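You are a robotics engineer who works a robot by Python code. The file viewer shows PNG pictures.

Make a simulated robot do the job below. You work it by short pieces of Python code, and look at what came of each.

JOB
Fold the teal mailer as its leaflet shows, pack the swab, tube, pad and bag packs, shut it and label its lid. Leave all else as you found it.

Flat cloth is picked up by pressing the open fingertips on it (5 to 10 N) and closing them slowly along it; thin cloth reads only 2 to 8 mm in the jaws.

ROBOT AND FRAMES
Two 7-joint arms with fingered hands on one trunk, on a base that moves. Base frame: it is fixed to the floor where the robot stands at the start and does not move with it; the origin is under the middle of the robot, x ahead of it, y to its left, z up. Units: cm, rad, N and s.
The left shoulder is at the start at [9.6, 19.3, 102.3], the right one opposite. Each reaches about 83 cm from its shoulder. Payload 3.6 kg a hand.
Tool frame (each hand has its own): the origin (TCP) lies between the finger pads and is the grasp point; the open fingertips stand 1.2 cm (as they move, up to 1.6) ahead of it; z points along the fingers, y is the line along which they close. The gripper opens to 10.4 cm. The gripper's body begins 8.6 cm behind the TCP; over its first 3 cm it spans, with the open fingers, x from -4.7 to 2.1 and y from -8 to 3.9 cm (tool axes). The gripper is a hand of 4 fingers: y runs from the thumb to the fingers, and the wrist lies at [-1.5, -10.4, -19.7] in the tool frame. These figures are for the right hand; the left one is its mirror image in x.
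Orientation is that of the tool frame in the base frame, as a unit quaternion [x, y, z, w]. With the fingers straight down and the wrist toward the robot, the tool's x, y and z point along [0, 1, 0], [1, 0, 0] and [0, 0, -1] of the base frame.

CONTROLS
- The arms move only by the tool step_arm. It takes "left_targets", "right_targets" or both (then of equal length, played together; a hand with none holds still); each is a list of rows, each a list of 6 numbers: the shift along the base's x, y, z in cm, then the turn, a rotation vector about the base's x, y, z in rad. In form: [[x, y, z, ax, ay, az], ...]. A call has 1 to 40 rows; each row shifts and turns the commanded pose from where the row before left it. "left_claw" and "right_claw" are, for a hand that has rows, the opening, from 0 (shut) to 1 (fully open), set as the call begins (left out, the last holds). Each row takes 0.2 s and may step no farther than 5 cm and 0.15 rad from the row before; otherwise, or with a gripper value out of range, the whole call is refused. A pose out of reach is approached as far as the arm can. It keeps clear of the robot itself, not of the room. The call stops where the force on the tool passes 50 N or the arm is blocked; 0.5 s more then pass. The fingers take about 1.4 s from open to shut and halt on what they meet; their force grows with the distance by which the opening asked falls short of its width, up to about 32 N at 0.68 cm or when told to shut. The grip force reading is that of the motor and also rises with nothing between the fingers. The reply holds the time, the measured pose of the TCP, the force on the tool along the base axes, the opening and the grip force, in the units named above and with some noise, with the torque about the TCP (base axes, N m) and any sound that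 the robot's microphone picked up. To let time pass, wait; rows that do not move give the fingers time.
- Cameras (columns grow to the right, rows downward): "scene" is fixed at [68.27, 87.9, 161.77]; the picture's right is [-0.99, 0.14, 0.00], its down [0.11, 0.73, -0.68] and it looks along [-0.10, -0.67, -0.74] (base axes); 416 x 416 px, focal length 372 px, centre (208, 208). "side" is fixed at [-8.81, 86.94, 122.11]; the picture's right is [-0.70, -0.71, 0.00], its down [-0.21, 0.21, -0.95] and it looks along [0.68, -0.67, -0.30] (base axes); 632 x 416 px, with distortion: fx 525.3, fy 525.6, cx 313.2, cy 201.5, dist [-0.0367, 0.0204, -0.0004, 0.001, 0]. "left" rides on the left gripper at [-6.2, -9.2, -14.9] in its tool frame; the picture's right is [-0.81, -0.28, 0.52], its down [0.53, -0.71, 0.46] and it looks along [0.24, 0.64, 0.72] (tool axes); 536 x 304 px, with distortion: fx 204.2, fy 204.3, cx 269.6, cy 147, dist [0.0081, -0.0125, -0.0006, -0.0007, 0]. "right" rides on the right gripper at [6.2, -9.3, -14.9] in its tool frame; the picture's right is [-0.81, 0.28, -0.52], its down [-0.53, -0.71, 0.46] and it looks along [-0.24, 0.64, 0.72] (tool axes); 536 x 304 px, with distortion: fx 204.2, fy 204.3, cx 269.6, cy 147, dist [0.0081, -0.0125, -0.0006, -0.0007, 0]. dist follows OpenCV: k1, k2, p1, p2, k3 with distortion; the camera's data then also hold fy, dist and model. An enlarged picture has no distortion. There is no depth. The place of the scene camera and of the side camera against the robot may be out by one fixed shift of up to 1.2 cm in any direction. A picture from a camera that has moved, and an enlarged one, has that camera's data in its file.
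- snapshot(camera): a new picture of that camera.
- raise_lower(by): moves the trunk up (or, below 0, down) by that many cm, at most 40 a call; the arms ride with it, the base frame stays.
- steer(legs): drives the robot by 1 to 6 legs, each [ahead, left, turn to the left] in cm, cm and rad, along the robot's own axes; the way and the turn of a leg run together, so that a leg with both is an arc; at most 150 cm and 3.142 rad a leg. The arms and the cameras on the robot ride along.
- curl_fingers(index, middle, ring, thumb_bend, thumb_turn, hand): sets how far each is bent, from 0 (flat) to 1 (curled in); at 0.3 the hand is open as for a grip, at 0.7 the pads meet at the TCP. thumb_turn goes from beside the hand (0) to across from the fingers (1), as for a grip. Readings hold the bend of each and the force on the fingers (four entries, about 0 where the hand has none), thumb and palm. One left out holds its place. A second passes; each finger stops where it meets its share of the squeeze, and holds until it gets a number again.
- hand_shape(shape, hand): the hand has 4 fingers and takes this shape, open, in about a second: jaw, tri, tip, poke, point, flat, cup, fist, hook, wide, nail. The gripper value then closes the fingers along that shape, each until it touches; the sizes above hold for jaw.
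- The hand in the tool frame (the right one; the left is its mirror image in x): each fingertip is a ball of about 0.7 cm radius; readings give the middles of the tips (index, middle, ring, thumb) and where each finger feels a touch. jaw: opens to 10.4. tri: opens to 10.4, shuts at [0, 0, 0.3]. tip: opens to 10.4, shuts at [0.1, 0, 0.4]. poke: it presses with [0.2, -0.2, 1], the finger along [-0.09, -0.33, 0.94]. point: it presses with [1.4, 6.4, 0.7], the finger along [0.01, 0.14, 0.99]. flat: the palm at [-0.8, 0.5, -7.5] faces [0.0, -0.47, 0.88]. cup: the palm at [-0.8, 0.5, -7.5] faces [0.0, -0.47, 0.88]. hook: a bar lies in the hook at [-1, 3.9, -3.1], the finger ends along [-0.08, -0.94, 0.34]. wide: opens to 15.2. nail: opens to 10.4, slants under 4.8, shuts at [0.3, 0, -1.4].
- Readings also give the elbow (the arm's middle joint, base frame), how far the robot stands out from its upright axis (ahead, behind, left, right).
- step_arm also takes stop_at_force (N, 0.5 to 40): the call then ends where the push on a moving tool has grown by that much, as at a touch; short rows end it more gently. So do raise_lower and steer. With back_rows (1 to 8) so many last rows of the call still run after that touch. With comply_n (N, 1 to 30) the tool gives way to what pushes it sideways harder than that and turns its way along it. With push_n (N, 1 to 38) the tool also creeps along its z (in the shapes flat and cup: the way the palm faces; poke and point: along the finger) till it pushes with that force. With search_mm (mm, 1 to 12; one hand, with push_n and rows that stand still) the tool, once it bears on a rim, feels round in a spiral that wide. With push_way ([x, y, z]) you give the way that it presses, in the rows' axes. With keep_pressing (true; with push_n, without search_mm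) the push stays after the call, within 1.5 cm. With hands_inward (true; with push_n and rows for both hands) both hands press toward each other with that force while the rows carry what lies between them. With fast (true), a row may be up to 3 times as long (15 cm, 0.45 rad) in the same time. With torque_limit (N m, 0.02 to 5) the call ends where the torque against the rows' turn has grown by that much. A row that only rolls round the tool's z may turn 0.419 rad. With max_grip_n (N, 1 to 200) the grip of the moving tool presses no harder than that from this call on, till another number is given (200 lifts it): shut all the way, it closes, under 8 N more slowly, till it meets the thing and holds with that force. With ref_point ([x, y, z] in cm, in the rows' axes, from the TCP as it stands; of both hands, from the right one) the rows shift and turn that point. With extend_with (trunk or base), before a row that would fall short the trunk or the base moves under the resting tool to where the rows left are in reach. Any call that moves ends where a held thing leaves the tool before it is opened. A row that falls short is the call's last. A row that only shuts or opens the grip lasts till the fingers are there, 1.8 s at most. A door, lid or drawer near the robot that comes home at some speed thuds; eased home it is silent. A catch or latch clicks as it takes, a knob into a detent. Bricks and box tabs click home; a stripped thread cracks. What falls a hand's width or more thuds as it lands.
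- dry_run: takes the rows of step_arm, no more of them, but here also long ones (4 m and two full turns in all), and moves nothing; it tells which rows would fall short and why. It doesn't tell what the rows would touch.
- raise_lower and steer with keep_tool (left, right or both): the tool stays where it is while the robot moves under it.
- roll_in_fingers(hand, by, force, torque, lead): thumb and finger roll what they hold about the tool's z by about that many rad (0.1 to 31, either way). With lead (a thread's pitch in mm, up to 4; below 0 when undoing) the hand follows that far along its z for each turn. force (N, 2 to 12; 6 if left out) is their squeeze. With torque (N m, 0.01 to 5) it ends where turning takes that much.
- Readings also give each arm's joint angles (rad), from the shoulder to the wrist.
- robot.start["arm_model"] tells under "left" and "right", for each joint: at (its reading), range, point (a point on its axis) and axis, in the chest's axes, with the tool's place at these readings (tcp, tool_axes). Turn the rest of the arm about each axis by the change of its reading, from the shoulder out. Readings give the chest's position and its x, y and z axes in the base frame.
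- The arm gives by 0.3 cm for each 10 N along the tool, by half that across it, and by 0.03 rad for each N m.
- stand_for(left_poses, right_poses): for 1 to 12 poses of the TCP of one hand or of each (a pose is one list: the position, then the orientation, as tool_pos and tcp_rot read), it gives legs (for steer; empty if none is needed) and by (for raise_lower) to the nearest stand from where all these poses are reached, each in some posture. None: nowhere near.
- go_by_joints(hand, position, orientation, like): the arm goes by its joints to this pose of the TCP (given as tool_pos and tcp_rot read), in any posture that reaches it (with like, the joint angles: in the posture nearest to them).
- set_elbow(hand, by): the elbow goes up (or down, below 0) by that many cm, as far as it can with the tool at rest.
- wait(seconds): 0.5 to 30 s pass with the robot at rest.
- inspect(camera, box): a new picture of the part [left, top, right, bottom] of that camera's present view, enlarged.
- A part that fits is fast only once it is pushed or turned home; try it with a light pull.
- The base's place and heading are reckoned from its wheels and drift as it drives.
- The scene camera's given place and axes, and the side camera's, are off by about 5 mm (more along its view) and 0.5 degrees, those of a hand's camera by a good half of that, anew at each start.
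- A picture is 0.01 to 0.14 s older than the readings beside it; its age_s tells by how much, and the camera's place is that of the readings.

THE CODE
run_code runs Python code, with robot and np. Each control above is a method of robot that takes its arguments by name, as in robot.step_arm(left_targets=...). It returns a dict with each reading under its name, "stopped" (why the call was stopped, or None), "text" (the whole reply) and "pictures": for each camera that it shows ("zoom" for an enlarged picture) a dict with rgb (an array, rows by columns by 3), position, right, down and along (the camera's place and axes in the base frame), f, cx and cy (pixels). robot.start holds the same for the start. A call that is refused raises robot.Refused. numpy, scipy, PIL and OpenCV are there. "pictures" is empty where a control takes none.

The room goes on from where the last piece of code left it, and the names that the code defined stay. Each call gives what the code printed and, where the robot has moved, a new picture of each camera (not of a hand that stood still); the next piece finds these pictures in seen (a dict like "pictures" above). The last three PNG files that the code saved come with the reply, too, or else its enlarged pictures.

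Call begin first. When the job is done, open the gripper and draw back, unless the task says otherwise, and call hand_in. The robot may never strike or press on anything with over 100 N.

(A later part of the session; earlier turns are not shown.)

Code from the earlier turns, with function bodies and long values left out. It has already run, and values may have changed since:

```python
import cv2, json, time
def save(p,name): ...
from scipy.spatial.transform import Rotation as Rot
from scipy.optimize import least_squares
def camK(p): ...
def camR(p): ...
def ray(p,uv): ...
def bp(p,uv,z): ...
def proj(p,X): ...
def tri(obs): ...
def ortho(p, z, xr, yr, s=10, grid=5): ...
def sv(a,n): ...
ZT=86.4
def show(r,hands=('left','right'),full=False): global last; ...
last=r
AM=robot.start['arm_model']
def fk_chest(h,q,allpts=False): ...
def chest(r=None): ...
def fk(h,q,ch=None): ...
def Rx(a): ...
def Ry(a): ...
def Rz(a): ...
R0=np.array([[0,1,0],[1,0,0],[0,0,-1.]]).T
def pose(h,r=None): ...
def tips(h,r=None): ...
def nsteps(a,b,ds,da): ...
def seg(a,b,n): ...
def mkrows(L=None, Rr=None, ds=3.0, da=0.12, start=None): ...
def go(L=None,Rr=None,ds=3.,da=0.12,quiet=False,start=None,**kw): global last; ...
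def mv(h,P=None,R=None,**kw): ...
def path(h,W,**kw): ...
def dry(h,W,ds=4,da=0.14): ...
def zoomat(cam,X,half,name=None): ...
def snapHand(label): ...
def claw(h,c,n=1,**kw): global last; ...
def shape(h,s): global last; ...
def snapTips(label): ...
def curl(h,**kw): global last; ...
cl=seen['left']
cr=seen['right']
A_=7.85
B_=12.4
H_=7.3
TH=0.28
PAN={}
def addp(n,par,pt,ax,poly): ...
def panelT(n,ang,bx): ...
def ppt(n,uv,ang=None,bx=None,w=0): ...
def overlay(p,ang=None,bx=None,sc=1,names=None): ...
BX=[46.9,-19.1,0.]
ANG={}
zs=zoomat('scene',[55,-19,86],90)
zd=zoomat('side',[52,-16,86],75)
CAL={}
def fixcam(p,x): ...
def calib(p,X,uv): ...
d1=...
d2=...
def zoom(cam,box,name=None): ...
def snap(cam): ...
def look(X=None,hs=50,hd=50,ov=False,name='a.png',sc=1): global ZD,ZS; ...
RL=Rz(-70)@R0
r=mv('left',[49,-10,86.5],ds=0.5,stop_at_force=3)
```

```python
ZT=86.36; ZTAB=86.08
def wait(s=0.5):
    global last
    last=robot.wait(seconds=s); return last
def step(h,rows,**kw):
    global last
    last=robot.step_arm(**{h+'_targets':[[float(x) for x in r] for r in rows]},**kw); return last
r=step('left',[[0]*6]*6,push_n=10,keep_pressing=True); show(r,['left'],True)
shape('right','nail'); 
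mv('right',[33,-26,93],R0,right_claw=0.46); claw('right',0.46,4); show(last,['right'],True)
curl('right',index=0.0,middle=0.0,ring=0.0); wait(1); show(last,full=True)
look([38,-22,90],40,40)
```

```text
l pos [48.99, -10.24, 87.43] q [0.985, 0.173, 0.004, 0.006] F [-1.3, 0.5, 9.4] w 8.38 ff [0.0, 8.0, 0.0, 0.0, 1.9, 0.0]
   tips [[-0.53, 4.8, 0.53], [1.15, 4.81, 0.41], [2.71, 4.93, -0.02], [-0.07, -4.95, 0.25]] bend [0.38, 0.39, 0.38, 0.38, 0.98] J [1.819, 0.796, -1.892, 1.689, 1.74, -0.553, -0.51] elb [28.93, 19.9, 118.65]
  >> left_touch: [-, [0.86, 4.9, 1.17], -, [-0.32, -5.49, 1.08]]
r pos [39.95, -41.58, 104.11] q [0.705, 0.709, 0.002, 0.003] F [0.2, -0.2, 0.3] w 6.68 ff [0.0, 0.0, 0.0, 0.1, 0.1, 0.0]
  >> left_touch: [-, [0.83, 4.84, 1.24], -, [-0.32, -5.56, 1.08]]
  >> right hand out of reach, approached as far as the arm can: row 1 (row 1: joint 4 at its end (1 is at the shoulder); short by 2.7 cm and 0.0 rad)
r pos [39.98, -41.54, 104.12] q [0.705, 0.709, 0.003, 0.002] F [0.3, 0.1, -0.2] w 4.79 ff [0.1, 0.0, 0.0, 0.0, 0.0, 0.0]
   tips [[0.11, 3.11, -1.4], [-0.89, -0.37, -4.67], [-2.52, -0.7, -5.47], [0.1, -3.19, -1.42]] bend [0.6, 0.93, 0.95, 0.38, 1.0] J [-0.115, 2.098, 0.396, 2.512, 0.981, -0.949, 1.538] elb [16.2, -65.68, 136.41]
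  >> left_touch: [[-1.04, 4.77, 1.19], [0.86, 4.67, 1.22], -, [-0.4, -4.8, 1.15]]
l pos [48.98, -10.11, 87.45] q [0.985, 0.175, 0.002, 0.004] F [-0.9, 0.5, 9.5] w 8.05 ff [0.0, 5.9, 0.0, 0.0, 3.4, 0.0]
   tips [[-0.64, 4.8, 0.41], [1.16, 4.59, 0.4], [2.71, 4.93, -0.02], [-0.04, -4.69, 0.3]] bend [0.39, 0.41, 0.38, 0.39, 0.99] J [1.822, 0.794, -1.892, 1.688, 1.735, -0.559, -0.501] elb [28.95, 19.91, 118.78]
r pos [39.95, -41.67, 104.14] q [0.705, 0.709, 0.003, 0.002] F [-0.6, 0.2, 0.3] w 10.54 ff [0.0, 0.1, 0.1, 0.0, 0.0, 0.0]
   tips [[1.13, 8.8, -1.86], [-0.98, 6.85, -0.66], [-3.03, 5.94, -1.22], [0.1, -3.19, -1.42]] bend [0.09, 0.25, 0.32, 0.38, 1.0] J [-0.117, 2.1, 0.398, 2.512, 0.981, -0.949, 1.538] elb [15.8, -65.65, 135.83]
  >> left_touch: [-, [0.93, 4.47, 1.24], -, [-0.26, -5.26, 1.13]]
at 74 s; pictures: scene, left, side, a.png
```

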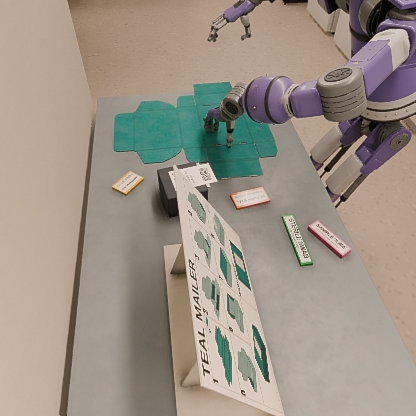

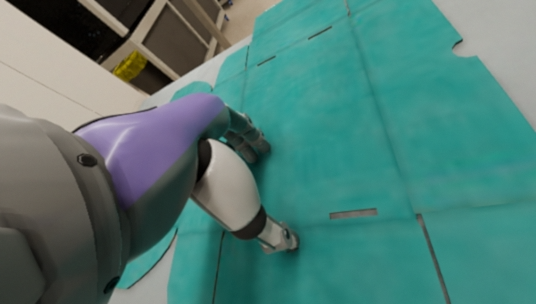

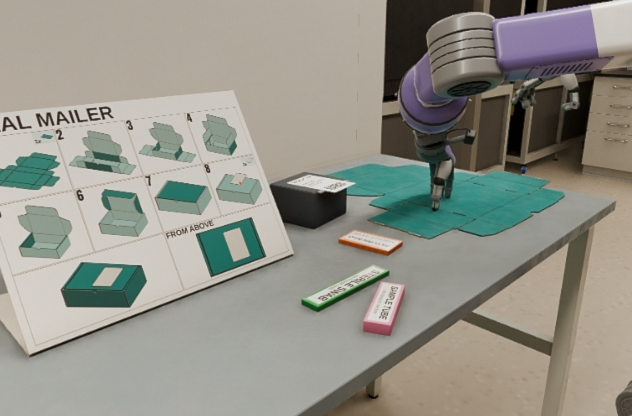

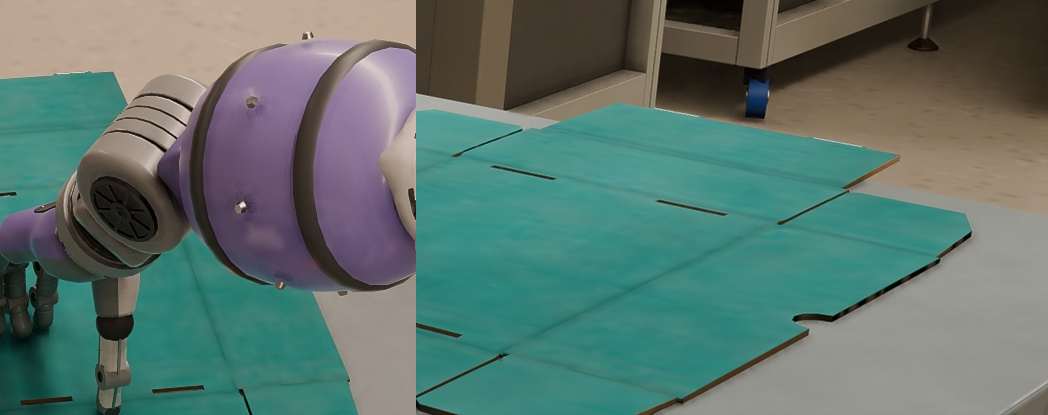

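```python
def show(r,hands=('left','right'),full=False):
    global last; last=r
    if r.get('stopped'): print('STOPPED:',r['stopped'][:160])
    for h in hands:
        print(h[0],'pos',r[h+'_tool_pos'],'F',r[h+'_wrist_force'],'w',r[h+'_width'],'ff',r[h+'_finger forces'])
        if full: print('   tips',np.round(tips(h,r),1).tolist(),'bend',r[h+'_bend'],'J',np.round(r[h+'_joint angles'],2).tolist(),'elb',r[h+'_elbow'])
    for l in r['text'].split('\n'):
        if any(w in l.lower() for w in ['sound','click','thud','heard','short']) or any(l.startswith(h+'_touch') for h in hands): print('  >>',l[:300])
r=robot.raise_lower(by=7,keep_tool='both'); show(r,full=True); print(r['chest position'],r['chest axes'],r['trunk travel left (down, up)'])
print(dry('right',[([40,-36,93],R0),([33,-27,90],R0)]))
```

```text
l pos [49.01, -10.15, 87.42] F [-1.7, 1.3, 12.7] w 8.09 ff [0.0, 8.7, 0.0, 0.1, 4.1, 0.0]
   tips [[50.1, -14.9, 87.1], [51.6, -14.0, 87.2], [53.3, -13.8, 87.5], [47.3, -5.5, 87.0]] bend [0.39, 0.41, 0.38, 0.38, 0.99] J [1.4, 0.62, -1.82, 1.3, 1.96, -0.55, -0.87] elb [26.53, 15.08, 120.95]
r pos [39.88, -41.56, 103.94] F [-0.1, -0.5, -0.5] w 11.4 ff [0.0, 0.0, 0.0, 0.0, 0.0, 0.0]
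   tips [[49.5, -40.3, 106.5], [50.0, -42.6, 105.5], [49.1, -44.7, 106.0], [36.7, -41.5, 105.3]] bend [0.0, 0.03, 0.05, 0.38, 1.0] J [-0.71, 2.22, 0.45, 2.33, 0.68, -0.84, 1.75] elb [18.17, -63.07, 141.38]
  >> left_touch: [-, [0.87, 4.61, 1.08], -, [-0.33, -5.35, 1.09]]
[-0.76, -19.89, 130.89] [[0.9871, 0.0024, -0.1599], [-0.0024, 1.0, 0.0], [0.1599, 0.0003, 0.9871]] [-52.8, 0.9]
right hand would fall short: row 2 (row 2: joint 1, 2 at its end (1 is at the shoulder); short by 10.4 cm and 0.0 rad; another posture of the arm reaches the last pose; with extend_with the robot looks for a place from which the rows are in reach)
right fingertips at the last pose, as now bent (base frame): [[42.7, -25.8, 92.6], [43.3, -28.1, 91.7], [42.4, -30.2, 92.1], [29.9, -26.9, 91.5]]
at 76 s; pictures: scene, right, side
```

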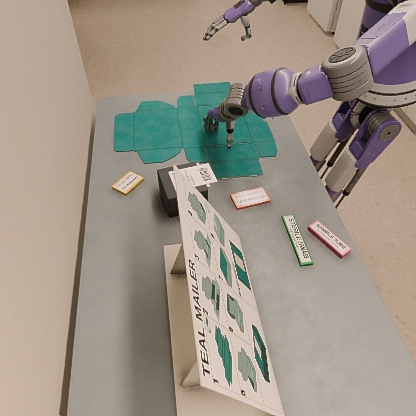

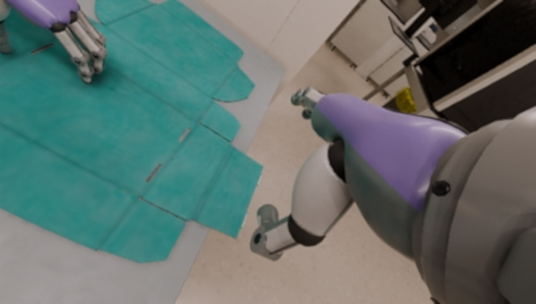

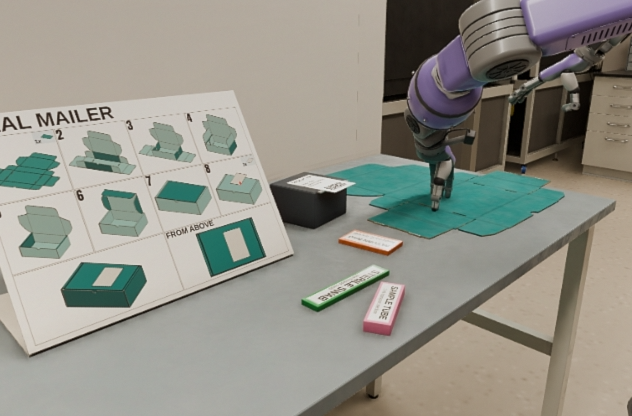

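```python
def ik(h,P,R,q0,ch=None,wq=0.02,it=150):
    rng=np.array(AM[h]['range']); q=np.array(q0,float); mid=np.array(q0,float)
    for i in range(it):
        p,Rc,pts,axs=fk(h,q,ch); e=np.r_[(P-p)/20,Rot.from_matrix(R@Rc.T).as_rotvec()]
        if np.linalg.norm(e)<2e-4: break
        J=np.vstack([np.cross(axs,p-pts).T/20,axs.T])
        dq=J.T@np.linalg.solve(J@J.T+1e-3*np.eye(6),e)
        s=np.abs(dq).max(); 
        if s>0.3: dq*=0.3/s
        q=np.clip(q+dq,rng[:,0],rng[:,1])
    return q,np.linalg.norm(e),pts[3]
def margin(h,q):
    rng=np.array(AM[h]['range']); return float(np.minimum(q-rng[:,0],rng[:,1]-q).min())
def postures(h,P,R,n=40,ch=None,top=8):
    rng=np.array(AM[h]['range']); out=[]; rs=np.random.RandomState(0)
    for i in range(n):
        q,e,el=ik(h,np.array(P,float),R,rng[:,0]+(rng[:,1]-rng[:,0])*(0.15+0.7*rs.rand(7)),ch,it=60)
        if e<2e-3: out.append((margin(h,q),q,el))
    out.sort(key=lambda a:-a[0])
    for m,q,el in out[:top]: print(round(m,2),q,'elbow',el)
    return out
o=postures('right',[38,-38,97],R0)
print(); o2=postures('right',[33,-27,88],R0)
```

```text
0.21 [ 0.95  1.07 -1.23  2.31  0.45 -1.32  1.27] elbow [ 14.34 -65.15 118.98]
0.21 [ 0.94  1.07 -1.22  2.31  0.45 -1.32  1.27] elbow [ 14.3  -65.13 118.89]
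0.21 [ 0.69  1.   -0.92  2.31  0.43 -1.39  1.12] elbow [ 12.32 -64.05 115.11]
0.21 [ 0.63  0.97 -0.86  2.31  0.42 -1.4   1.08] elbow [ 11.83 -63.66 114.16]
0.21 [ 0.49  0.89 -0.68  2.31  0.39 -1.45  0.97] elbow [ 10.35 -62.13 111.32]
0.21 [ 0.21  0.4  -0.21  2.31  0.2  -1.62  0.42] elbow [  5.47 -50.74 101.77]
0.21 [ 0.19  0.34 -0.17  2.31  0.17 -1.64  0.35] elbow [  5.14 -49.07 101.1 ]
0.21 [ 0.19  0.31 -0.15  2.31  0.15 -1.64  0.32] elbow [  4.99 -48.17 100.8 ]

0.33 [ 1.2   0.66 -1.89  2.18  0.19 -1.45  1.8 ] elbow [ 23.48 -56.09 116.39]
0.33 [ 0.69  0.68 -1.32  2.18  0.04 -1.5   1.38] elbow [ 15.05 -56.44 108.38]
0.33 [ 0.66  0.67 -1.29  2.18  0.03 -1.5   1.35] elbow [ 14.59 -56.32 108.01]
0.33 [ 0.59  0.65 -1.21  2.18  0.01 -1.5   1.29] elbow [ 13.19 -55.87 106.92]
0.33 [ 0.3   0.51 -0.89  2.18 -0.1  -1.48  1.  ] elbow [  7.18 -52.53 102.86]
0.26 [-0.13 -0.14 -0.3   2.18 -0.34 -1.29  0.17] elbow [ -4.9  -33.89 100.3 ]
0.25 [-0.13 -0.15 -0.29  2.18 -0.34 -1.29  0.16] elbow [ -4.94 -33.74 100.33]
0.22 [-0.14 -0.18 -0.27  2.18 -0.34 -1.28  0.12] elbow [ -5.18 -32.73 100.58]
at 76 s; pictures: none, as the robot has not moved
```

```python
def gbj(h,P,R,like=None):
    global last
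    kw={} if like is None else {'like':[float(x) for x in like]}
    last=robot.go_by_joints(hand=h,position=[float(x) for x in P],orientation=[float(x) for x in Rot.from_matrix(R).as_quat()],**kw); return last
r=gbj('right',[40,-42,102],R0,[0.8,1.0,-1.0,2.3,0.43,-1.35,1.15]); show(r,full=True)
r=path('right',[([33.5,-29,91],R0)]); show(r,['right'],True)
r=mv('right',[33.2,-27,86.0],R0,ds=0.4,stop_at_force=2.5); show(r,['right'],True)
look([32,-27,88],35,35)
```

```text
l pos [49.01, -10.07, 87.42] F [0.0, 1.4, 10.3] w 8.31 ff [0.1, 8.5, 0.1, 0.0, 2.4, 0.1]
   tips [[50.1, -14.9, 87.0], [51.7, -14.2, 87.0], [53.3, -13.8, 87.5], [47.3, -5.5, 87.0]] bend [0.38, 0.39, 0.38, 0.38, 0.98] J [1.39, 0.62, -1.82, 1.29, 1.97, -0.55, -0.88] elb [26.41, 15.1, 121.03]
r pos [39.88, -41.91, 101.91] F [0.4, 0.2, 0.2] w 11.4 ff [0.1, 0.0, 0.0, 0.0, 0.0, 0.1]
   tips [[49.5, -40.6, 104.4], [50.5, -42.9, 103.8], [49.7, -45.0, 104.3], [36.7, -41.8, 103.3]] bend [0.0, 0.0, 0.0, 0.38, 1.0] J [0.81, 1.13, -0.87, 2.29, 0.66, -1.33, 1.04] elb [12.05, -66.43, 119.5]
  >> left_touch: [-, [0.82, 4.78, 1.11], -, [-0.33, -5.42, 1.01]]
r pos [33.78, -29.09, 91.02] F [0.2, -0.7, -0.3] w 11.4 ff [0.1, 0.0, 0.0, 0.1, 0.0, 0.1]
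r pos [33.78, -29.09, 91.02] F [0.2, -0.7, -0.3] w 11.4 ff [0.1, 0.0, 0.0, 0.1, 0.0, 0.1]
   tips [[43.4, -27.9, 93.6], [44.4, -30.2, 92.9], [43.6, -32.3, 93.4], [30.6, -29.0, 92.4]] bend [0.0, 0.0, 0.0, 0.38, 1.0] J [0.62, 0.72, -1.16, 2.26, 0.09, -1.53, 1.27] elb [13.52, -57.73, 108.86]
r pos [33.18, -27.02, 86.1] F [0.4, 0.5, 1.3] w 11.4 ff [0.0, 0.1, 0.0, 0.0, 0.0, 0.1]
r pos [33.18, -27.02, 86.1] F [0.4, 0.5, 1.3] w 11.4 ff [0.0, 0.1, 0.0, 0.0, 0.0, 0.1]
   tips [[42.8, -25.8, 88.6], [43.8, -28.2, 88.0], [43.0, -30.2, 88.5], [30.0, -26.9, 87.5]] bend [0.0, 0.0, 0.0, 0.38, 1.0] J [0.57, 0.65, -1.23, 2.12, -0.02, -1.45, 1.31] elb [13.02, -55.79, 106.7]
at 84 s; pictures: scene, right, side, a.png
```

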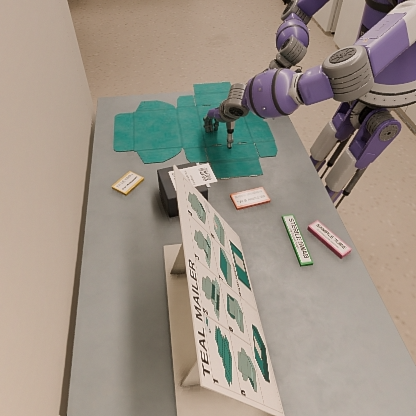

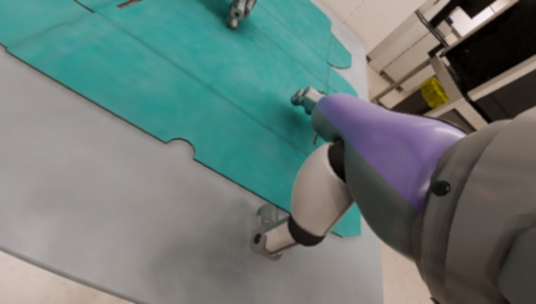

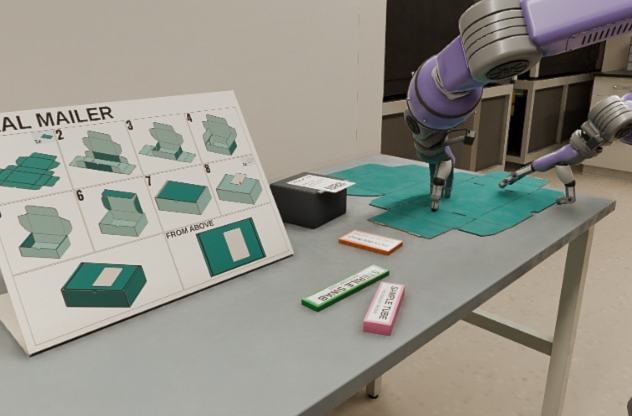

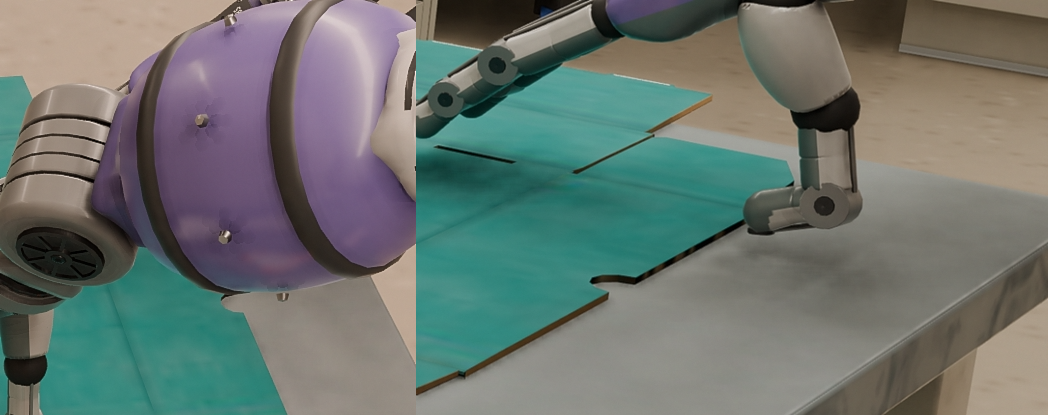

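```python
r=step('right',[[0,0,-0.15,0,0,0]]*6,stop_at_force=2); show(r,['right'],True)
r=step('right',[[0]*6]*3,push_n=3); show(r,['right'],True)
for i in range(4):
    r=step('right',[[0.15,0,0,0,0,0]]*3,push_n=3); show(r,['right']); print(tips('right')[3], r['left_wrist_force'])
    if abs(r['right_wrist_force'][0])>7: break
look([32,-27,88],35,35)
```

```text
STOPPED: stopped in row 6 (right hand): the force on the tool changed by as much as was asked; the commanded pose now lies on the row's line, as far along as the tool go
r pos [32.99, -26.98, 85.44] F [-0.4, -0.4, -0.2] w 11.39 ff [0.0, 0.0, 0.0, 0.0, 0.0, 0.0]
   tips [[42.6, -25.8, 88.0], [43.6, -28.1, 87.3], [42.8, -30.2, 87.8], [29.8, -26.9, 86.9]] bend [0.0, 0.0, 0.0, 0.38, 1.0] J [0.56, 0.64, -1.23, 2.1, -0.03, -1.43, 1.31] elb [12.49, -55.67, 106.34]
r pos [32.95, -26.96, 85.4] F [-0.4, -1.0, 4.1] w 11.36 ff [0.0, 0.0, 0.0, 0.0, 4.0, 0.0]
   tips [[42.6, -25.8, 87.9], [43.5, -28.1, 87.3], [42.7, -30.2, 87.8], [29.9, -26.8, 86.9]] bend [0.0, 0.0, 0.0, 0.39, 1.0] J [0.56, 0.64, -1.23, 2.1, -0.03, -1.43, 1.31] elb [12.49, -55.67, 106.34]
  >> right_touch: [-, -, -, [-0.25, -2.51, -0.61]]
r pos [33.44, -26.89, 85.33] F [-0.5, 0.2, 2.9] w 11.39 ff [0.0, 0.1, 0.0, 0.0, 2.2, 0.0]
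  >> right_touch: [-, -, -, [-0.25, -2.7, -0.58]]
[ 30.3  -26.79  86.76] [0.1, -0.3, 11.3]
r pos [33.94, -27.0, 85.36] F [0.1, -0.6, 3.2] w 11.39 ff [0.1, 0.0, 0.1, 0.0, 3.3, 0.0]
  >> right_touch: [-, -, -, [-0.24, -2.74, -0.61]]
[ 30.8  -26.9   86.79] [0.9, -0.4, 10.0]
r pos [34.3, -26.98, 85.43] F [-1.0, 0.7, 3.0] w 11.39 ff [0.0, 0.0, 0.1, 0.1, 3.4, 0.0]
  >> right_touch: [-, -, -, [-0.17, -2.59, -0.59]]
[ 31.16 -26.88  86.86] [0.1, 0.0, 11.0]
r pos [34.62, -27.01, 85.48] F [-5.4, -1.1, 5.1] w 11.49 ff [0.0, 0.0, 0.0, 0.1, 7.7, 0.1]
  >> right_touch: [-, -, -, [0.02, -2.88, -0.8]]
[ 31.3  -26.95  86.92] [1.5, 0.2, 8.3]
at 91 s; pictures: scene, right, side, a.png
```

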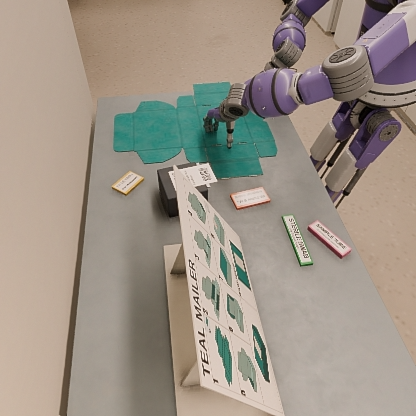

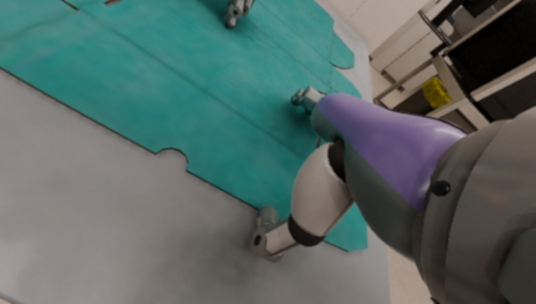

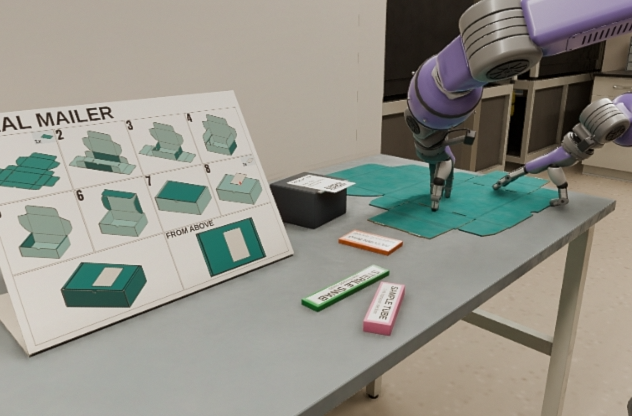

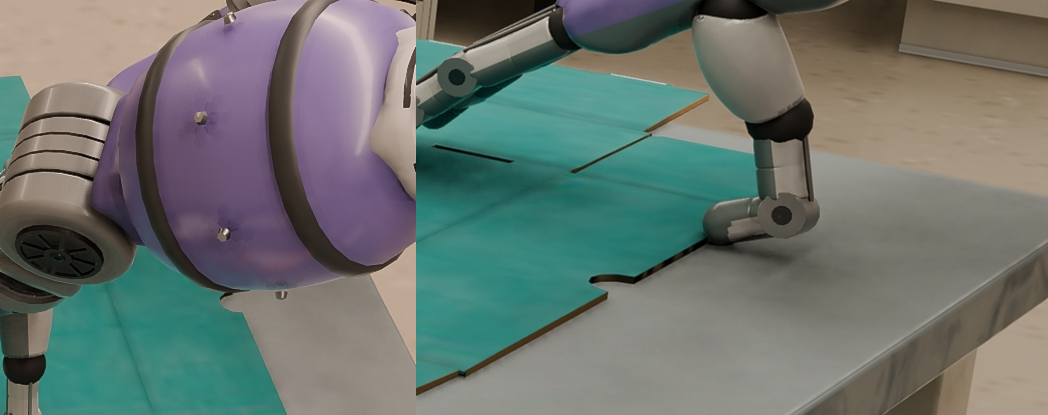

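```python
for i in range(4):
    r=step('right',[[0.02+0.015*i,0,0.2,0,0,0]]*2+[[0]*6]*2); show(r,['right']); print(tips('right')[3], r['left_wrist_force'])
look([32,-27,88],35,35)
```

```text
r pos [34.61, -27.07, 85.73] F [-1.6, -0.6, -0.9] w 11.57 ff [0.1, 0.0, 0.0, 0.0, 3.0, 0.0]
  >> right_touch: [-, -, -, [-0.23, -2.9, -0.6]]
[ 31.29 -27.    87.16] [1.0, 0.0, 10.3]
r pos [34.91, -26.97, 86.28] F [-0.1, 0.1, 0.0] w 11.41 ff [0.0, 0.1, 0.1, 0.0, 0.0, 0.0]
[ 31.71 -26.8   87.67] [0.1, 1.0, 9.1]
r pos [35.03, -27.08, 86.64] F [-0.4, 0.5, 0.5] w 11.41 ff [0.1, 0.0, 0.0, 0.0, 0.0, 0.0]
[ 31.83 -26.91  88.03] [0.2, -0.4, 9.6]
r pos [35.2, -26.96, 86.89] F [0.4, 0.6, -0.4] w 11.41 ff [0.0, 0.0, 0.0, 0.0, 0.0, 0.0]
[ 32.   -26.79  88.28] [1.1, 0.2, 10.5]
at 95 s; pictures: scene, right, side, a.png
```

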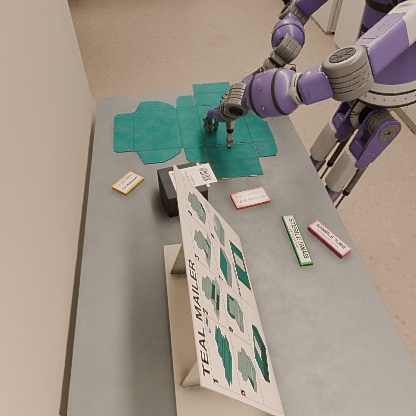

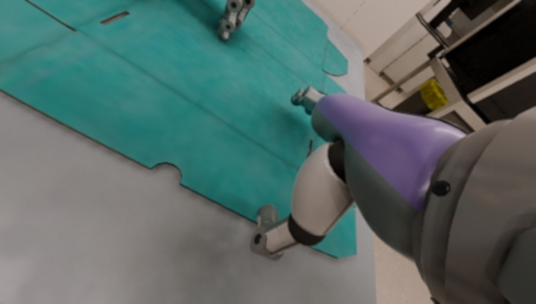

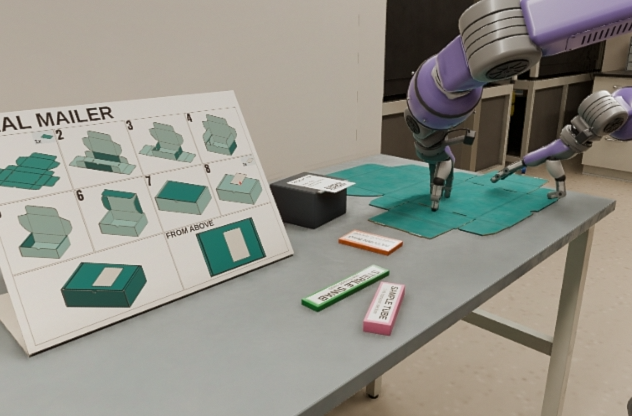

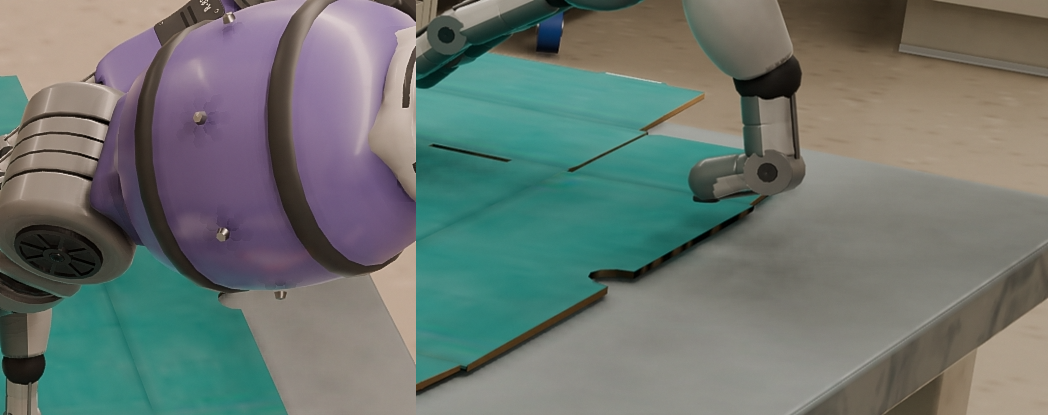

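```python
path('right',[([33.2,-26,87],R0),([33.2,-26,85.7],R0)],ds=1,quiet=True)
r=step('right',[[0]*6]*4,push_n=3); show(r,['right'])
for i in range(5):
    r=step('right',[[0.15,0,0,0,0,0]]*3,push_n=3); show(r,['right']); print(tips('right')[3], r['left_wrist_force'])
    if abs(r['right_wrist_force'][0])>3.5: break
look([32,-27,88],35,35)
```

```text
r pos [33.21, -25.99, 85.45] F [-0.7, 0.1, 1.4] w 11.41 ff [0.0, 0.0, 0.1, 0.1, 1.8, 0.1]
  >> right_touch: [-, -, -, [-0.19, -2.7, -0.61]]
r pos [33.56, -26.1, 85.45] F [-1.2, 1.0, 3.0] w 11.42 ff [0.0, 0.1, 0.0, 0.2, 3.0, 0.1]
  >> right_touch: [-, -, -, [-0.22, -2.69, -0.62]]
[ 30.36 -25.96  86.84] [2.2, -1.1, 10.3]
r pos [34.14, -26.22, 85.44] F [-0.4, -0.7, 1.6] w 11.42 ff [0.0, 0.0, 0.1, 0.1, 2.4, 0.1]
  >> right_touch: [-, -, -, [-0.3, -2.7, -0.65]]
[ 30.94 -26.08  86.83] [2.4, 0.1, 9.6]
r pos [34.49, -26.04, 85.42] F [-2.1, -0.3, 3.1] w 11.46 ff [0.0, 0.1, 0.0, 0.1, 3.6, 0.1]
  >> right_touch: [-, -, -, [-0.18, -2.73, -0.59]]
[ 31.29 -25.9   86.81] [1.5, 0.6, 9.6]
r pos [34.67, -26.16, 85.53] F [-5.7, -0.1, 3.3] w 11.55 ff [0.0, 0.1, 0.0, 0.0, 6.8, 0.0]
  >> right_touch: [-, -, -, [-0.08, -2.98, -0.73]]
[ 31.26 -26.09  86.96] [2.3, 1.5, 10.0]
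at 102 s; pictures: scene, right, side, a.png
```

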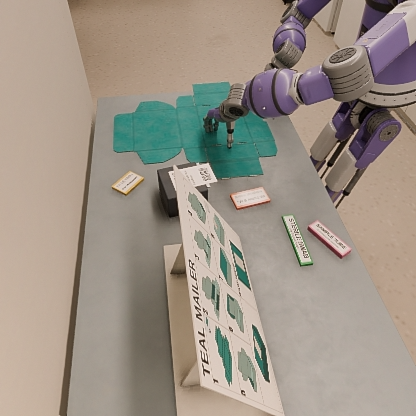

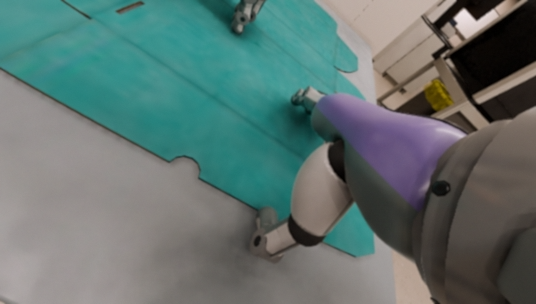

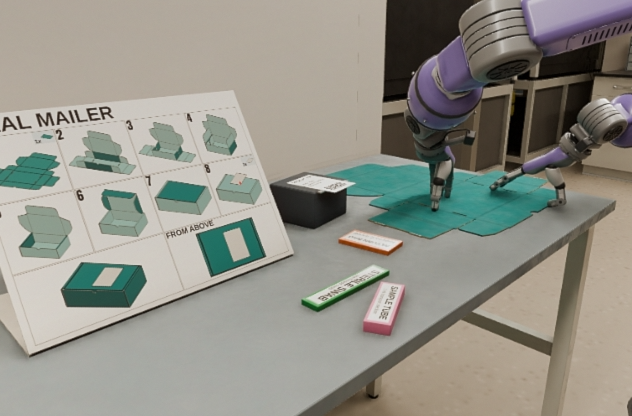

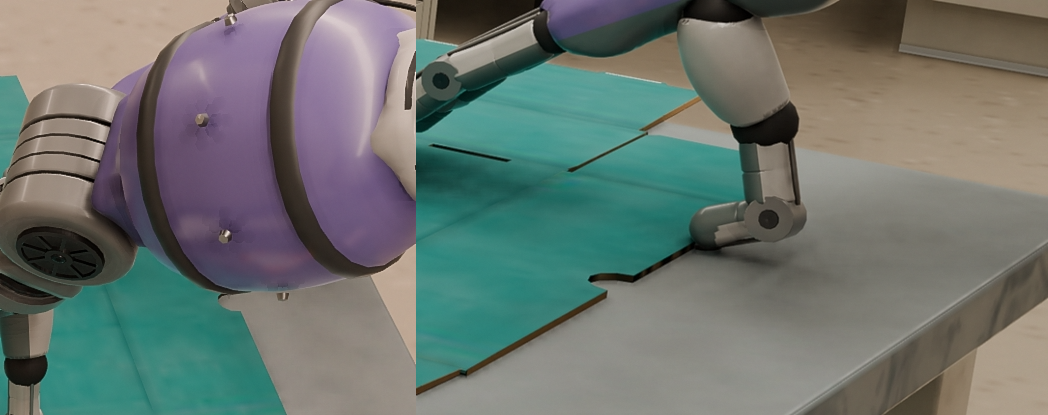

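```python
path('right',[([33.0,-26,85.6],R0),([33,-27,92],R0),([36,-48,100],R0)],ds=2,quiet=True)
shape('right','point'); curl('right',index=0.0); wait(1.5); show(last,['right'],True); print(last['right_fingertips'])
CH=np.array([[25,8.0,103.48,36.75],[45,4.05,122.68,23.4],[52.8,-1.05,130.9,9.2]])
from scipy.interpolate import PchipInterpolator
chf=PchipInterpolator(CH[:,0],CH[:,1:],extrapolate=True)
def chest_at(t,bx,by):
    x,z,p=chf(t); return np.array([x+bx,by,z]),Ry(p)
# hand spheres for the right hand (x,y,z,r); left mirrored
def chain(pts,r,d=0.7):
    out=[]
    for a,b in zip(pts[:-1],pts[1:]):
        a=np.array(a,float);b=np.array(b,float);n=max(1,int(np.linalg.norm(b-a)/d))
        out+=[list(a+(b-a)*k/n)+[r] for k in range(n)]
    return out+[list(pts[-1])+[r]]
def finger_pts(kn,tip):
    kn=np.array(kn,float);tip=np.array(tip,float); L=[4.7,2.7,1.6]; d=tip-kn; D=np.hypot(d[1],d[2]); best=None
    for b in np.radians(np.arange(0,105,1.)):
        an=np.array([0,-b,-b*1.7]); v=np.array([(L*np.sin(an)).sum(),(L*np.cos(an)).sum()])
        if best is None or abs(np.linalg.norm(v)-D)<best[0]: best=(abs(np.linalg.norm(v)-D),an,v)
    an=best[1]+np.arctan2(d[1],d[2])-np.arctan2(*best[2]); P=[kn]
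    for l,a,fx in zip(L,an,[.52,.3,.18]): P.append(P[-1]+[d[0]*fx,l*np.sin(a),l*np.cos(a)])
    P[-1]=tip; return P
def hand_spheres(h,ft):
    ft=np.array(ft,float).copy()
    if h=='left': ft[:,0]*=-1
    S={}
    for nm,kn,t in zip(('index','middle','ring'),([1.0,2.6,-7.6],[-1.1,3.0,-7.6],[-3.2,2.4,-7.8]),ft[:3]):
        S[nm]=chain(finger_pts(kn,t)[:-1],0.8)+chain(finger_pts(kn,t)[-2:],0.7)
    base=np.array([0.3,-3.6,-9.]); t=ft[3]; d=t-base; D=np.linalg.norm(d); L=10.3
    off=np.cross(d/D,[1,0,0]); off=off/np.linalg.norm(off); off=off if off[1]<0 else -off
    bul=np.sqrt(max(L*L-D*D,0))*0.42
    m1=base+d*0.45+off*bul*0.8; m2=base+d*0.78+off*bul
    S['thumb']=chain([m1,m2],0.85)+chain([m2,t],0.72); S['thenar']=chain([base,base+(m1-base)*0.6],1.5)+[list(m1)+[1.1]]
    S['palm']=[]
    for x in (0.9,-1.1,-3.2): S['palm']+=chain([[x,2.0,-8.1],[x,-1.5,-10]],1.3,1.)+chain([[x*0.8-.3,-2.5,-10.5],[x*.8-.3,-5.5,-11.5]],2.0,1.)
    S['wrist']=[[-1.5,-6.6,-14.2,3.6],[-1.5,-8.3,-16.8,4.2],[-1.5,-10.4,-19.7,5.2]]
    S['cam']=[[6.4,-9.8,-15.5,2.2],[3,-8,-15,1.2]]
    for k in S:
        S[k]=np.array(S[k],float)
        if h=='left': S[k][:,0]*=-1
    return S
def polydist(poly,Q):
    # distance in-plane (0 inside)
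    P=poly[:,:2]; d=np.full(len(Q),1e9); ins=np.zeros(len(Q),bool)
    for a,b in zip(P,np.roll(P,-1,0)):
        e=b-a; t=np.clip(((Q-a)@e)/(e@e),0,1); d=np.minimum(d,np.linalg.norm(Q-a-t[:,None]*e,axis=1))
        c=((a[1]>Q[:,1])!=(b[1]>Q[:,1]))&(Q[:,0]<a[0]+(Q[:,1]-a[1])*e[0]/(e[1]+1e-12)); ins^=c
    d[ins]=0; return d
TAB=dict(x0=23.7,y0=-41.9)
def clear(S,P,R,ang=None,bx=None,thr=1.0,skip=()):
    ang=ANG if ang is None else ang; bx=BX if bx is None else bx; out=[]
    Ts={n:panelT(n,ang,bx) for n in PAN}
    for k,s in S.items():
        W=s[:,:3]@R.T+P
        for n,(Rp,t) in Ts.items():
            if n in skip: continue
            Lc=(W-t)@Rp; d=np.hypot(polydist(PAN[n]['poly'],Lc[:,:2]),np.maximum(np.abs(Lc[:,2]+TH/2)-TH/2,0))-s[:,3]
            if d.min()<thr: out.append((k,n,round(float(d.min()),1)))
        d=np.sqrt(np.maximum(TAB['x0']-W[:,0],0)**2+np.maximum(TAB['y0']-W[:,1],0)**2+np.maximum(W[:,2]-ZTAB,0)**2)-s[:,3]
        if d.min()<thr: out.append((k,'TABLE',round(float(d.min()),1)))
    return out
def hand_overlay(p,h,im=None,sc=1):
    im=cv2.resize(p['rgb'],None,fx=sc,fy=sc).copy() if im is None else im; P,R=pose(h)
    for k,s in hand_spheres(h,last[h+'_fingertips']).items():
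        W=s[:,:3]@R.T+P; uv=proj(p,W)*sc; z=(W-p['position'])@np.array(p['along'])
        for a,zz,rr in zip(uv,z,s[:,3]): cv2.circle(im,(int(a[0]),int(a[1])),int(rr*p['f']*sc/zz),(255,255,0),1)
    return im
p=zoomat('side',pose('right')[0]+[-3,0,8],70); q=zoomat('side',pose('left')[0]+[-3,0,10],90)
sv(np.hstack([hand_overlay(p,'right'),hand_overlay(q,'left')]),'a.png')
```

```text
r pos [36.33, -47.79, 99.8] F [-0.4, 0.8, 0.0] w 5.04 ff [0.0, 0.1, 0.0, 0.1, 0.1, 0.1]
   tips [[46.0, -46.6, 102.2], [35.7, -48.9, 105.6], [35.3, -50.2, 106.1], [39.4, -46.0, 102.4]] bend [0.0, 1.0, 1.0, 1.0, 0.87] J [0.61, 1.42, -0.82, 2.34, 0.64, -1.04, 1.09] elb [6.14, -69.45, 125.18]
[[1.2, 9.64, -2.45], [-1.07, -0.68, -5.79], [-2.43, -1.03, -6.29], [1.76, 3.08, -2.55]]
at 110 s; pictures: scene, right, side, a.png
```

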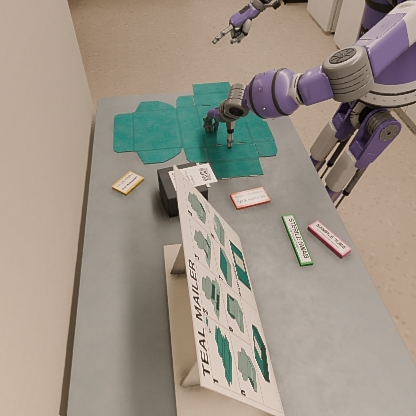

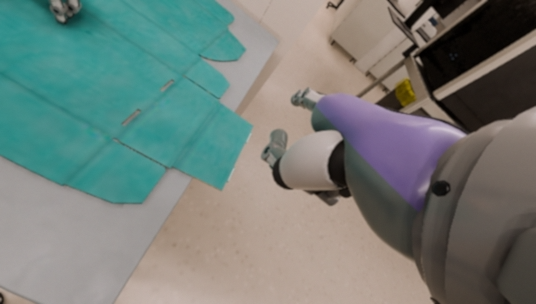

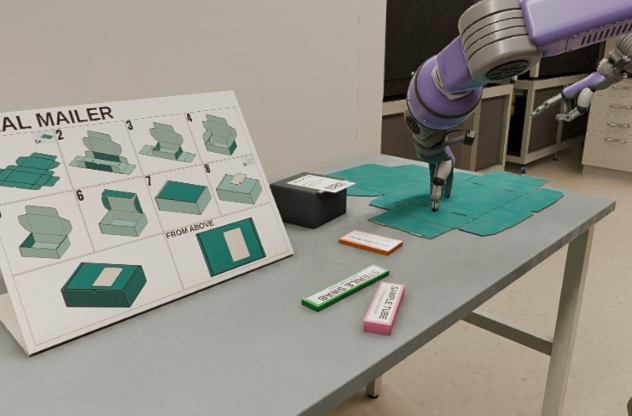

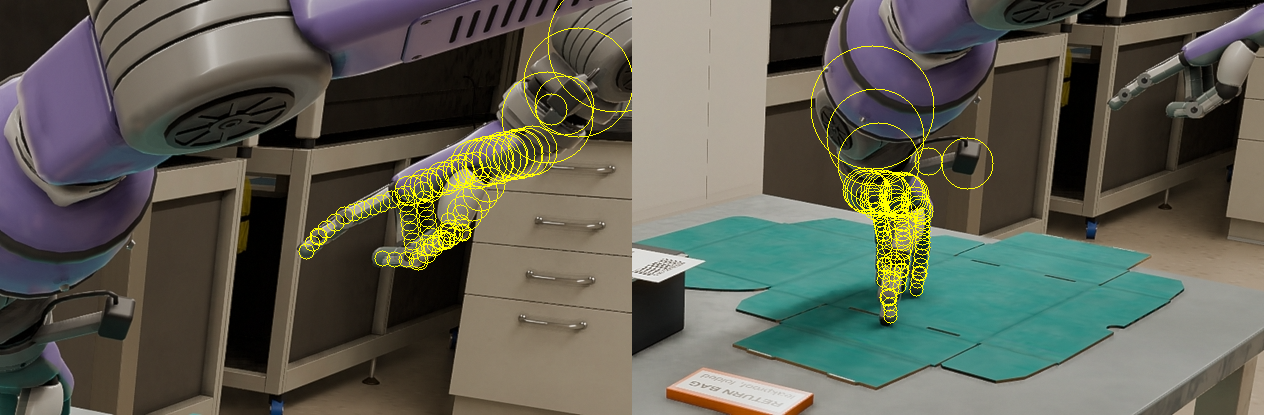

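```python
def RT(yaw,pitch=0,roll=0): return Rz(yaw)@Rx(roll)@Ry(-pitch)@R0
FT={'right':{},'left':{}}
FT['right']['pt']=np.array(last['right_fingertips'])
IDX=np.array([1.2,9.64,-2.45])
def backpose(phi,bx,u=14.0,v=-10.2,gap=0.0):
    f=min(max(phi,0),120)/90
    R=RT(90+bx[2]+6*f,44-16*f)
    tip=ppt('B',(u,v),{'B':phi},bx,w=-(TH+0.7+gap)); return tip-R@IDX,R
bx=[40.0,-33.6,0]; S=hand_spheres('right',FT['right']['pt'])
for phi in (0,20,45,70,90,110,125):
    P,R=backpose(phi,bx); print(phi,P,P+R@[-1.5,-10.4,-19.7],clear(S,P,R,{'B':phi},bx,0.8))
RLh=RT(-45); PLh=np.array([bx[0]-2.3,bx[1]+0.5,87.45]); SL=hand_spheres('left',[[-.6,4.2,.45],[1.1,4.2,.4],[2.7,4.2,0],[0,-4.2,.3]])
for phi in (90,110,120,130): print('L',phi,clear(SL,PLh,RLh,{'B':phi},bx,1.5,skip=('floor',)))
def wristd(h,P,R,ch):
    c,Rc=ch; sh=c+Rc@[2,19.26*(1 if h=='left' else -1),0]; return np.linalg.norm(P+R@[1.5 if h=='left' else -1.5,-10.4,-19.7]-sh)
for by in (-35,-42,-50):
    for t in (25,32,38,45,52):
        ch=chest_at(t,0.3,by); print(by,t,round(wristd('left',PLh,RLh,ch),1),[round(wristd('right',*backpose(p,bx,gap=1.5 if p==0 else 0),ch),1) for p in (0,45,90,120)])
print([np.linalg.norm(fk_chest('left',[0,0,0,a,0,0,0],True)[2][5]-np.array(AM['left']['point'][1])) for a in (0.035,0.5,1,2.3,2.51)])
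```

```text
0 [ 55.2  -49.03  76.92] [ 56.7  -70.2   83.87] [('index', 'B', -0.5), ('index', 'lid', 0.5), ('index', 'eBr', -0.6), ('index', 'Dr', 0.5)]
20 [ 55.3  -49.52  79.42] [ 57.28 -70.17  87.67] [('index', 'B', -0.6), ('index', 'lid', 0.3), ('index', 'eBr', -0.7), ('index', 'Dr', 0.3), ('palm', 'eBr', 0.4)]
45 [ 54.42 -50.09  82.37] [ 56.97 -69.97  92.19] [('index', 'B', -0.5), ('index', 'lid', 0.1), ('index', 'eBr', -0.6), ('index', 'Dr', 0.1), ('palm', 'eBr', 0.4)]
70 [ 52.63 -50.61  84.67] [ 55.69 -69.6   96.02] [('index', 'B', -0.2), ('index', 'lid', 0.0), ('index', 'eBr', -0.2), ('index', 'Dr', 0.0)]
90 [ 50.79 -51.    85.82] [ 54.21 -69.17  98.33] [('index', 'B', 0.0), ('index', 'lid', 0.2), ('index', 'eBr', 0.2), ('index', 'Dr', 0.2), ('thumb', 'eBr', 0.0)]
110 [ 48.85 -51.35  86.25] [ 52.59 -68.63  99.89] [('index', 'B', -0.0), ('index', 'lid', 0.5), ('index', 'eBr', 0.5), ('index', 'Dr', 0.5), ('thumb', 'eBr', -0.7)]
125 [ 47.42 -51.51  85.98] [ 51.3  -68.32 100.15] [('index', 'B', -0.0), ('index', 'lid', 0.7), ('index', 'eBr', 0.8), ('index', 'Dr', 0.7), ('thumb', 'eBr', -0.8)]
L 90 [('index', 'TABLE', 0.2), ('middle', 'TABLE', 0.3), ('ring', 'TABLE', 0.7), ('thumb', 'TABLE', 0.4)]
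L 110 [('index', 'TABLE', 0.2), ('middle', 'TABLE', 0.3), ('ring', 'TABLE', 0.7), ('thumb', 'TABLE', 0.4)]
L 120 [('index', 'TABLE', 0.2), ('middle', 'lid', 1.1), ('middle', 'TABLE', 0.3), ('ring', 'B', 0.4), ('ring', 'lid', 0.1), ('ring', 'TABLE', 0.7), ('thumb', 'TABLE', 0.4), ('palm', 'lid', -0.3), ('wrist', 'lid', -0.2), ('wrist', 'T', -1.4), ('wrist', 'Dl', 1.1)]
L 130 [('index', 'lid', 0.5), ('index', 'TABLE', 0.2), ('middle', 'B', 0.3), ('middle', 'lid', -0.8), ('middle', 'TABLE', 0.3), ('ring', 'B', -0.8), ('ring', 'lid', -0.8), ('ring', 'TABLE', 0.7), ('thumb', 'TABLE', 0.4), ('palm', 'lid', -1.9), ('wrist', 'lid', -3.6), ('wrist', 'T', -4.7), ('wrist', 'Dl', -0.2)]
-35 25 23.8 [np.float64(53.3), np.float64(50.6), np.float64(46.9), np.float64(44.2)]
-35 32 23.9 [np.float64(56.5), np.float64(52.8), np.float64(48.4), np.float64(45.5)]
-35 38 26.0 [np.float64(60.5), np.float64(56.0), np.float64(51.1), np.float64(48.0)]
-35 45 30.5 [np.float64(66.1), np.float64(60.9), np.float64(55.5), np.float64(52.4)]
-35 52 38.2 [np.float64(74.2), np.float64(68.5), np.float64(62.8), np.float64(59.6)]
-42 25 22.1 [np.float64(51.6), np.float64(48.9), np.float64(45.2), np.float64(42.5)]
-42 32 22.2 [np.float64(54.9), np.float64(51.2), np.float64(46.7), np.float64(43.8)]
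-42 38 24.5 [np.float64(59.0), np.float64(54.4), np.float64(49.5), np.float64(46.5)]
-42 45 29.3 [np.float64(64.8), np.float64(59.5), np.float64(54.1), np.float64(50.9)]
-42 52 37.2 [np.float64(73.0), np.float64(67.2), np.float64(61.5), np.float64(58.3)]
-50 25 22.9 [np.float64(50.9), np.float64(48.1), np.float64(44.5), np.float64(41.9)]
-50 32 22.9 [np.float64(54.2), np.float64(50.4), np.float64(46.1), np.float64(43.3)]
-50 38 25.2 [np.float64(58.3), np.float64(53.7), np.float64(48.9), np.float64(45.9)]
-50 45 29.8 [np.float64(64.1), np.float64(58.8), np.float64(53.5), np.float64(50.4)]
-50 52 37.6 [np.float64(72.4), np.float64(66.7), np.float64(61.0), np.float64(57.9)]
[np.float64(60.0868046216462), np.float64(59.57552962056548), np.float64(55.459323111015074), np.float64(29.914083932957173), np.float64(24.287570966853988)]
at 110 s; pictures: none, as the robot has not moved
```

```python
mv('right',[44,-60,102],RT(20),quiet=True)
r=step('left',[[0,0,1,0,0,0]]*3,left_claw=0.7); 
RLh=RT(-50)
mv('left',[45,-19.1,90.5],RLh,quiet=True)
mv('left',[45,-19.1,87.9],RLh,quiet=True)
r=step('left',[[0]*6]*5,push_n=12,keep_pressing=True); show(r,['left'],True)
cr=snap('right'); cl=snap('left')
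look(ov=True,hs=70,hd=60); sv(np.vstack([overlay(cl,sc=1.5),overlay(cr,sc=1.5)]),'b.png')
```

```text
l pos [45.0, -19.23, 87.42] F [-2.2, 0.9, 13.1] w 8.34 ff [0.0, 11.2, 0.0, 0.1, 2.9, 0.1]
   tips [[47.7, -23.4, 87.0], [48.8, -22.3, 87.1], [50.2, -21.3, 87.5], [41.9, -15.4, 87.0]] bend [0.38, 0.39, 0.38, 0.38, 0.98] J [1.43, 0.52, -1.93, 1.61, 0.81, -0.5, 0.67] elb [28.23, 12.46, 120.97]
  >> left_touch: [-, [1.03, 4.85, 1.13], -, [-0.26, -5.62, 0.98]]
at 117 s; pictures: scene, right, left, side, a.png, b.png
```

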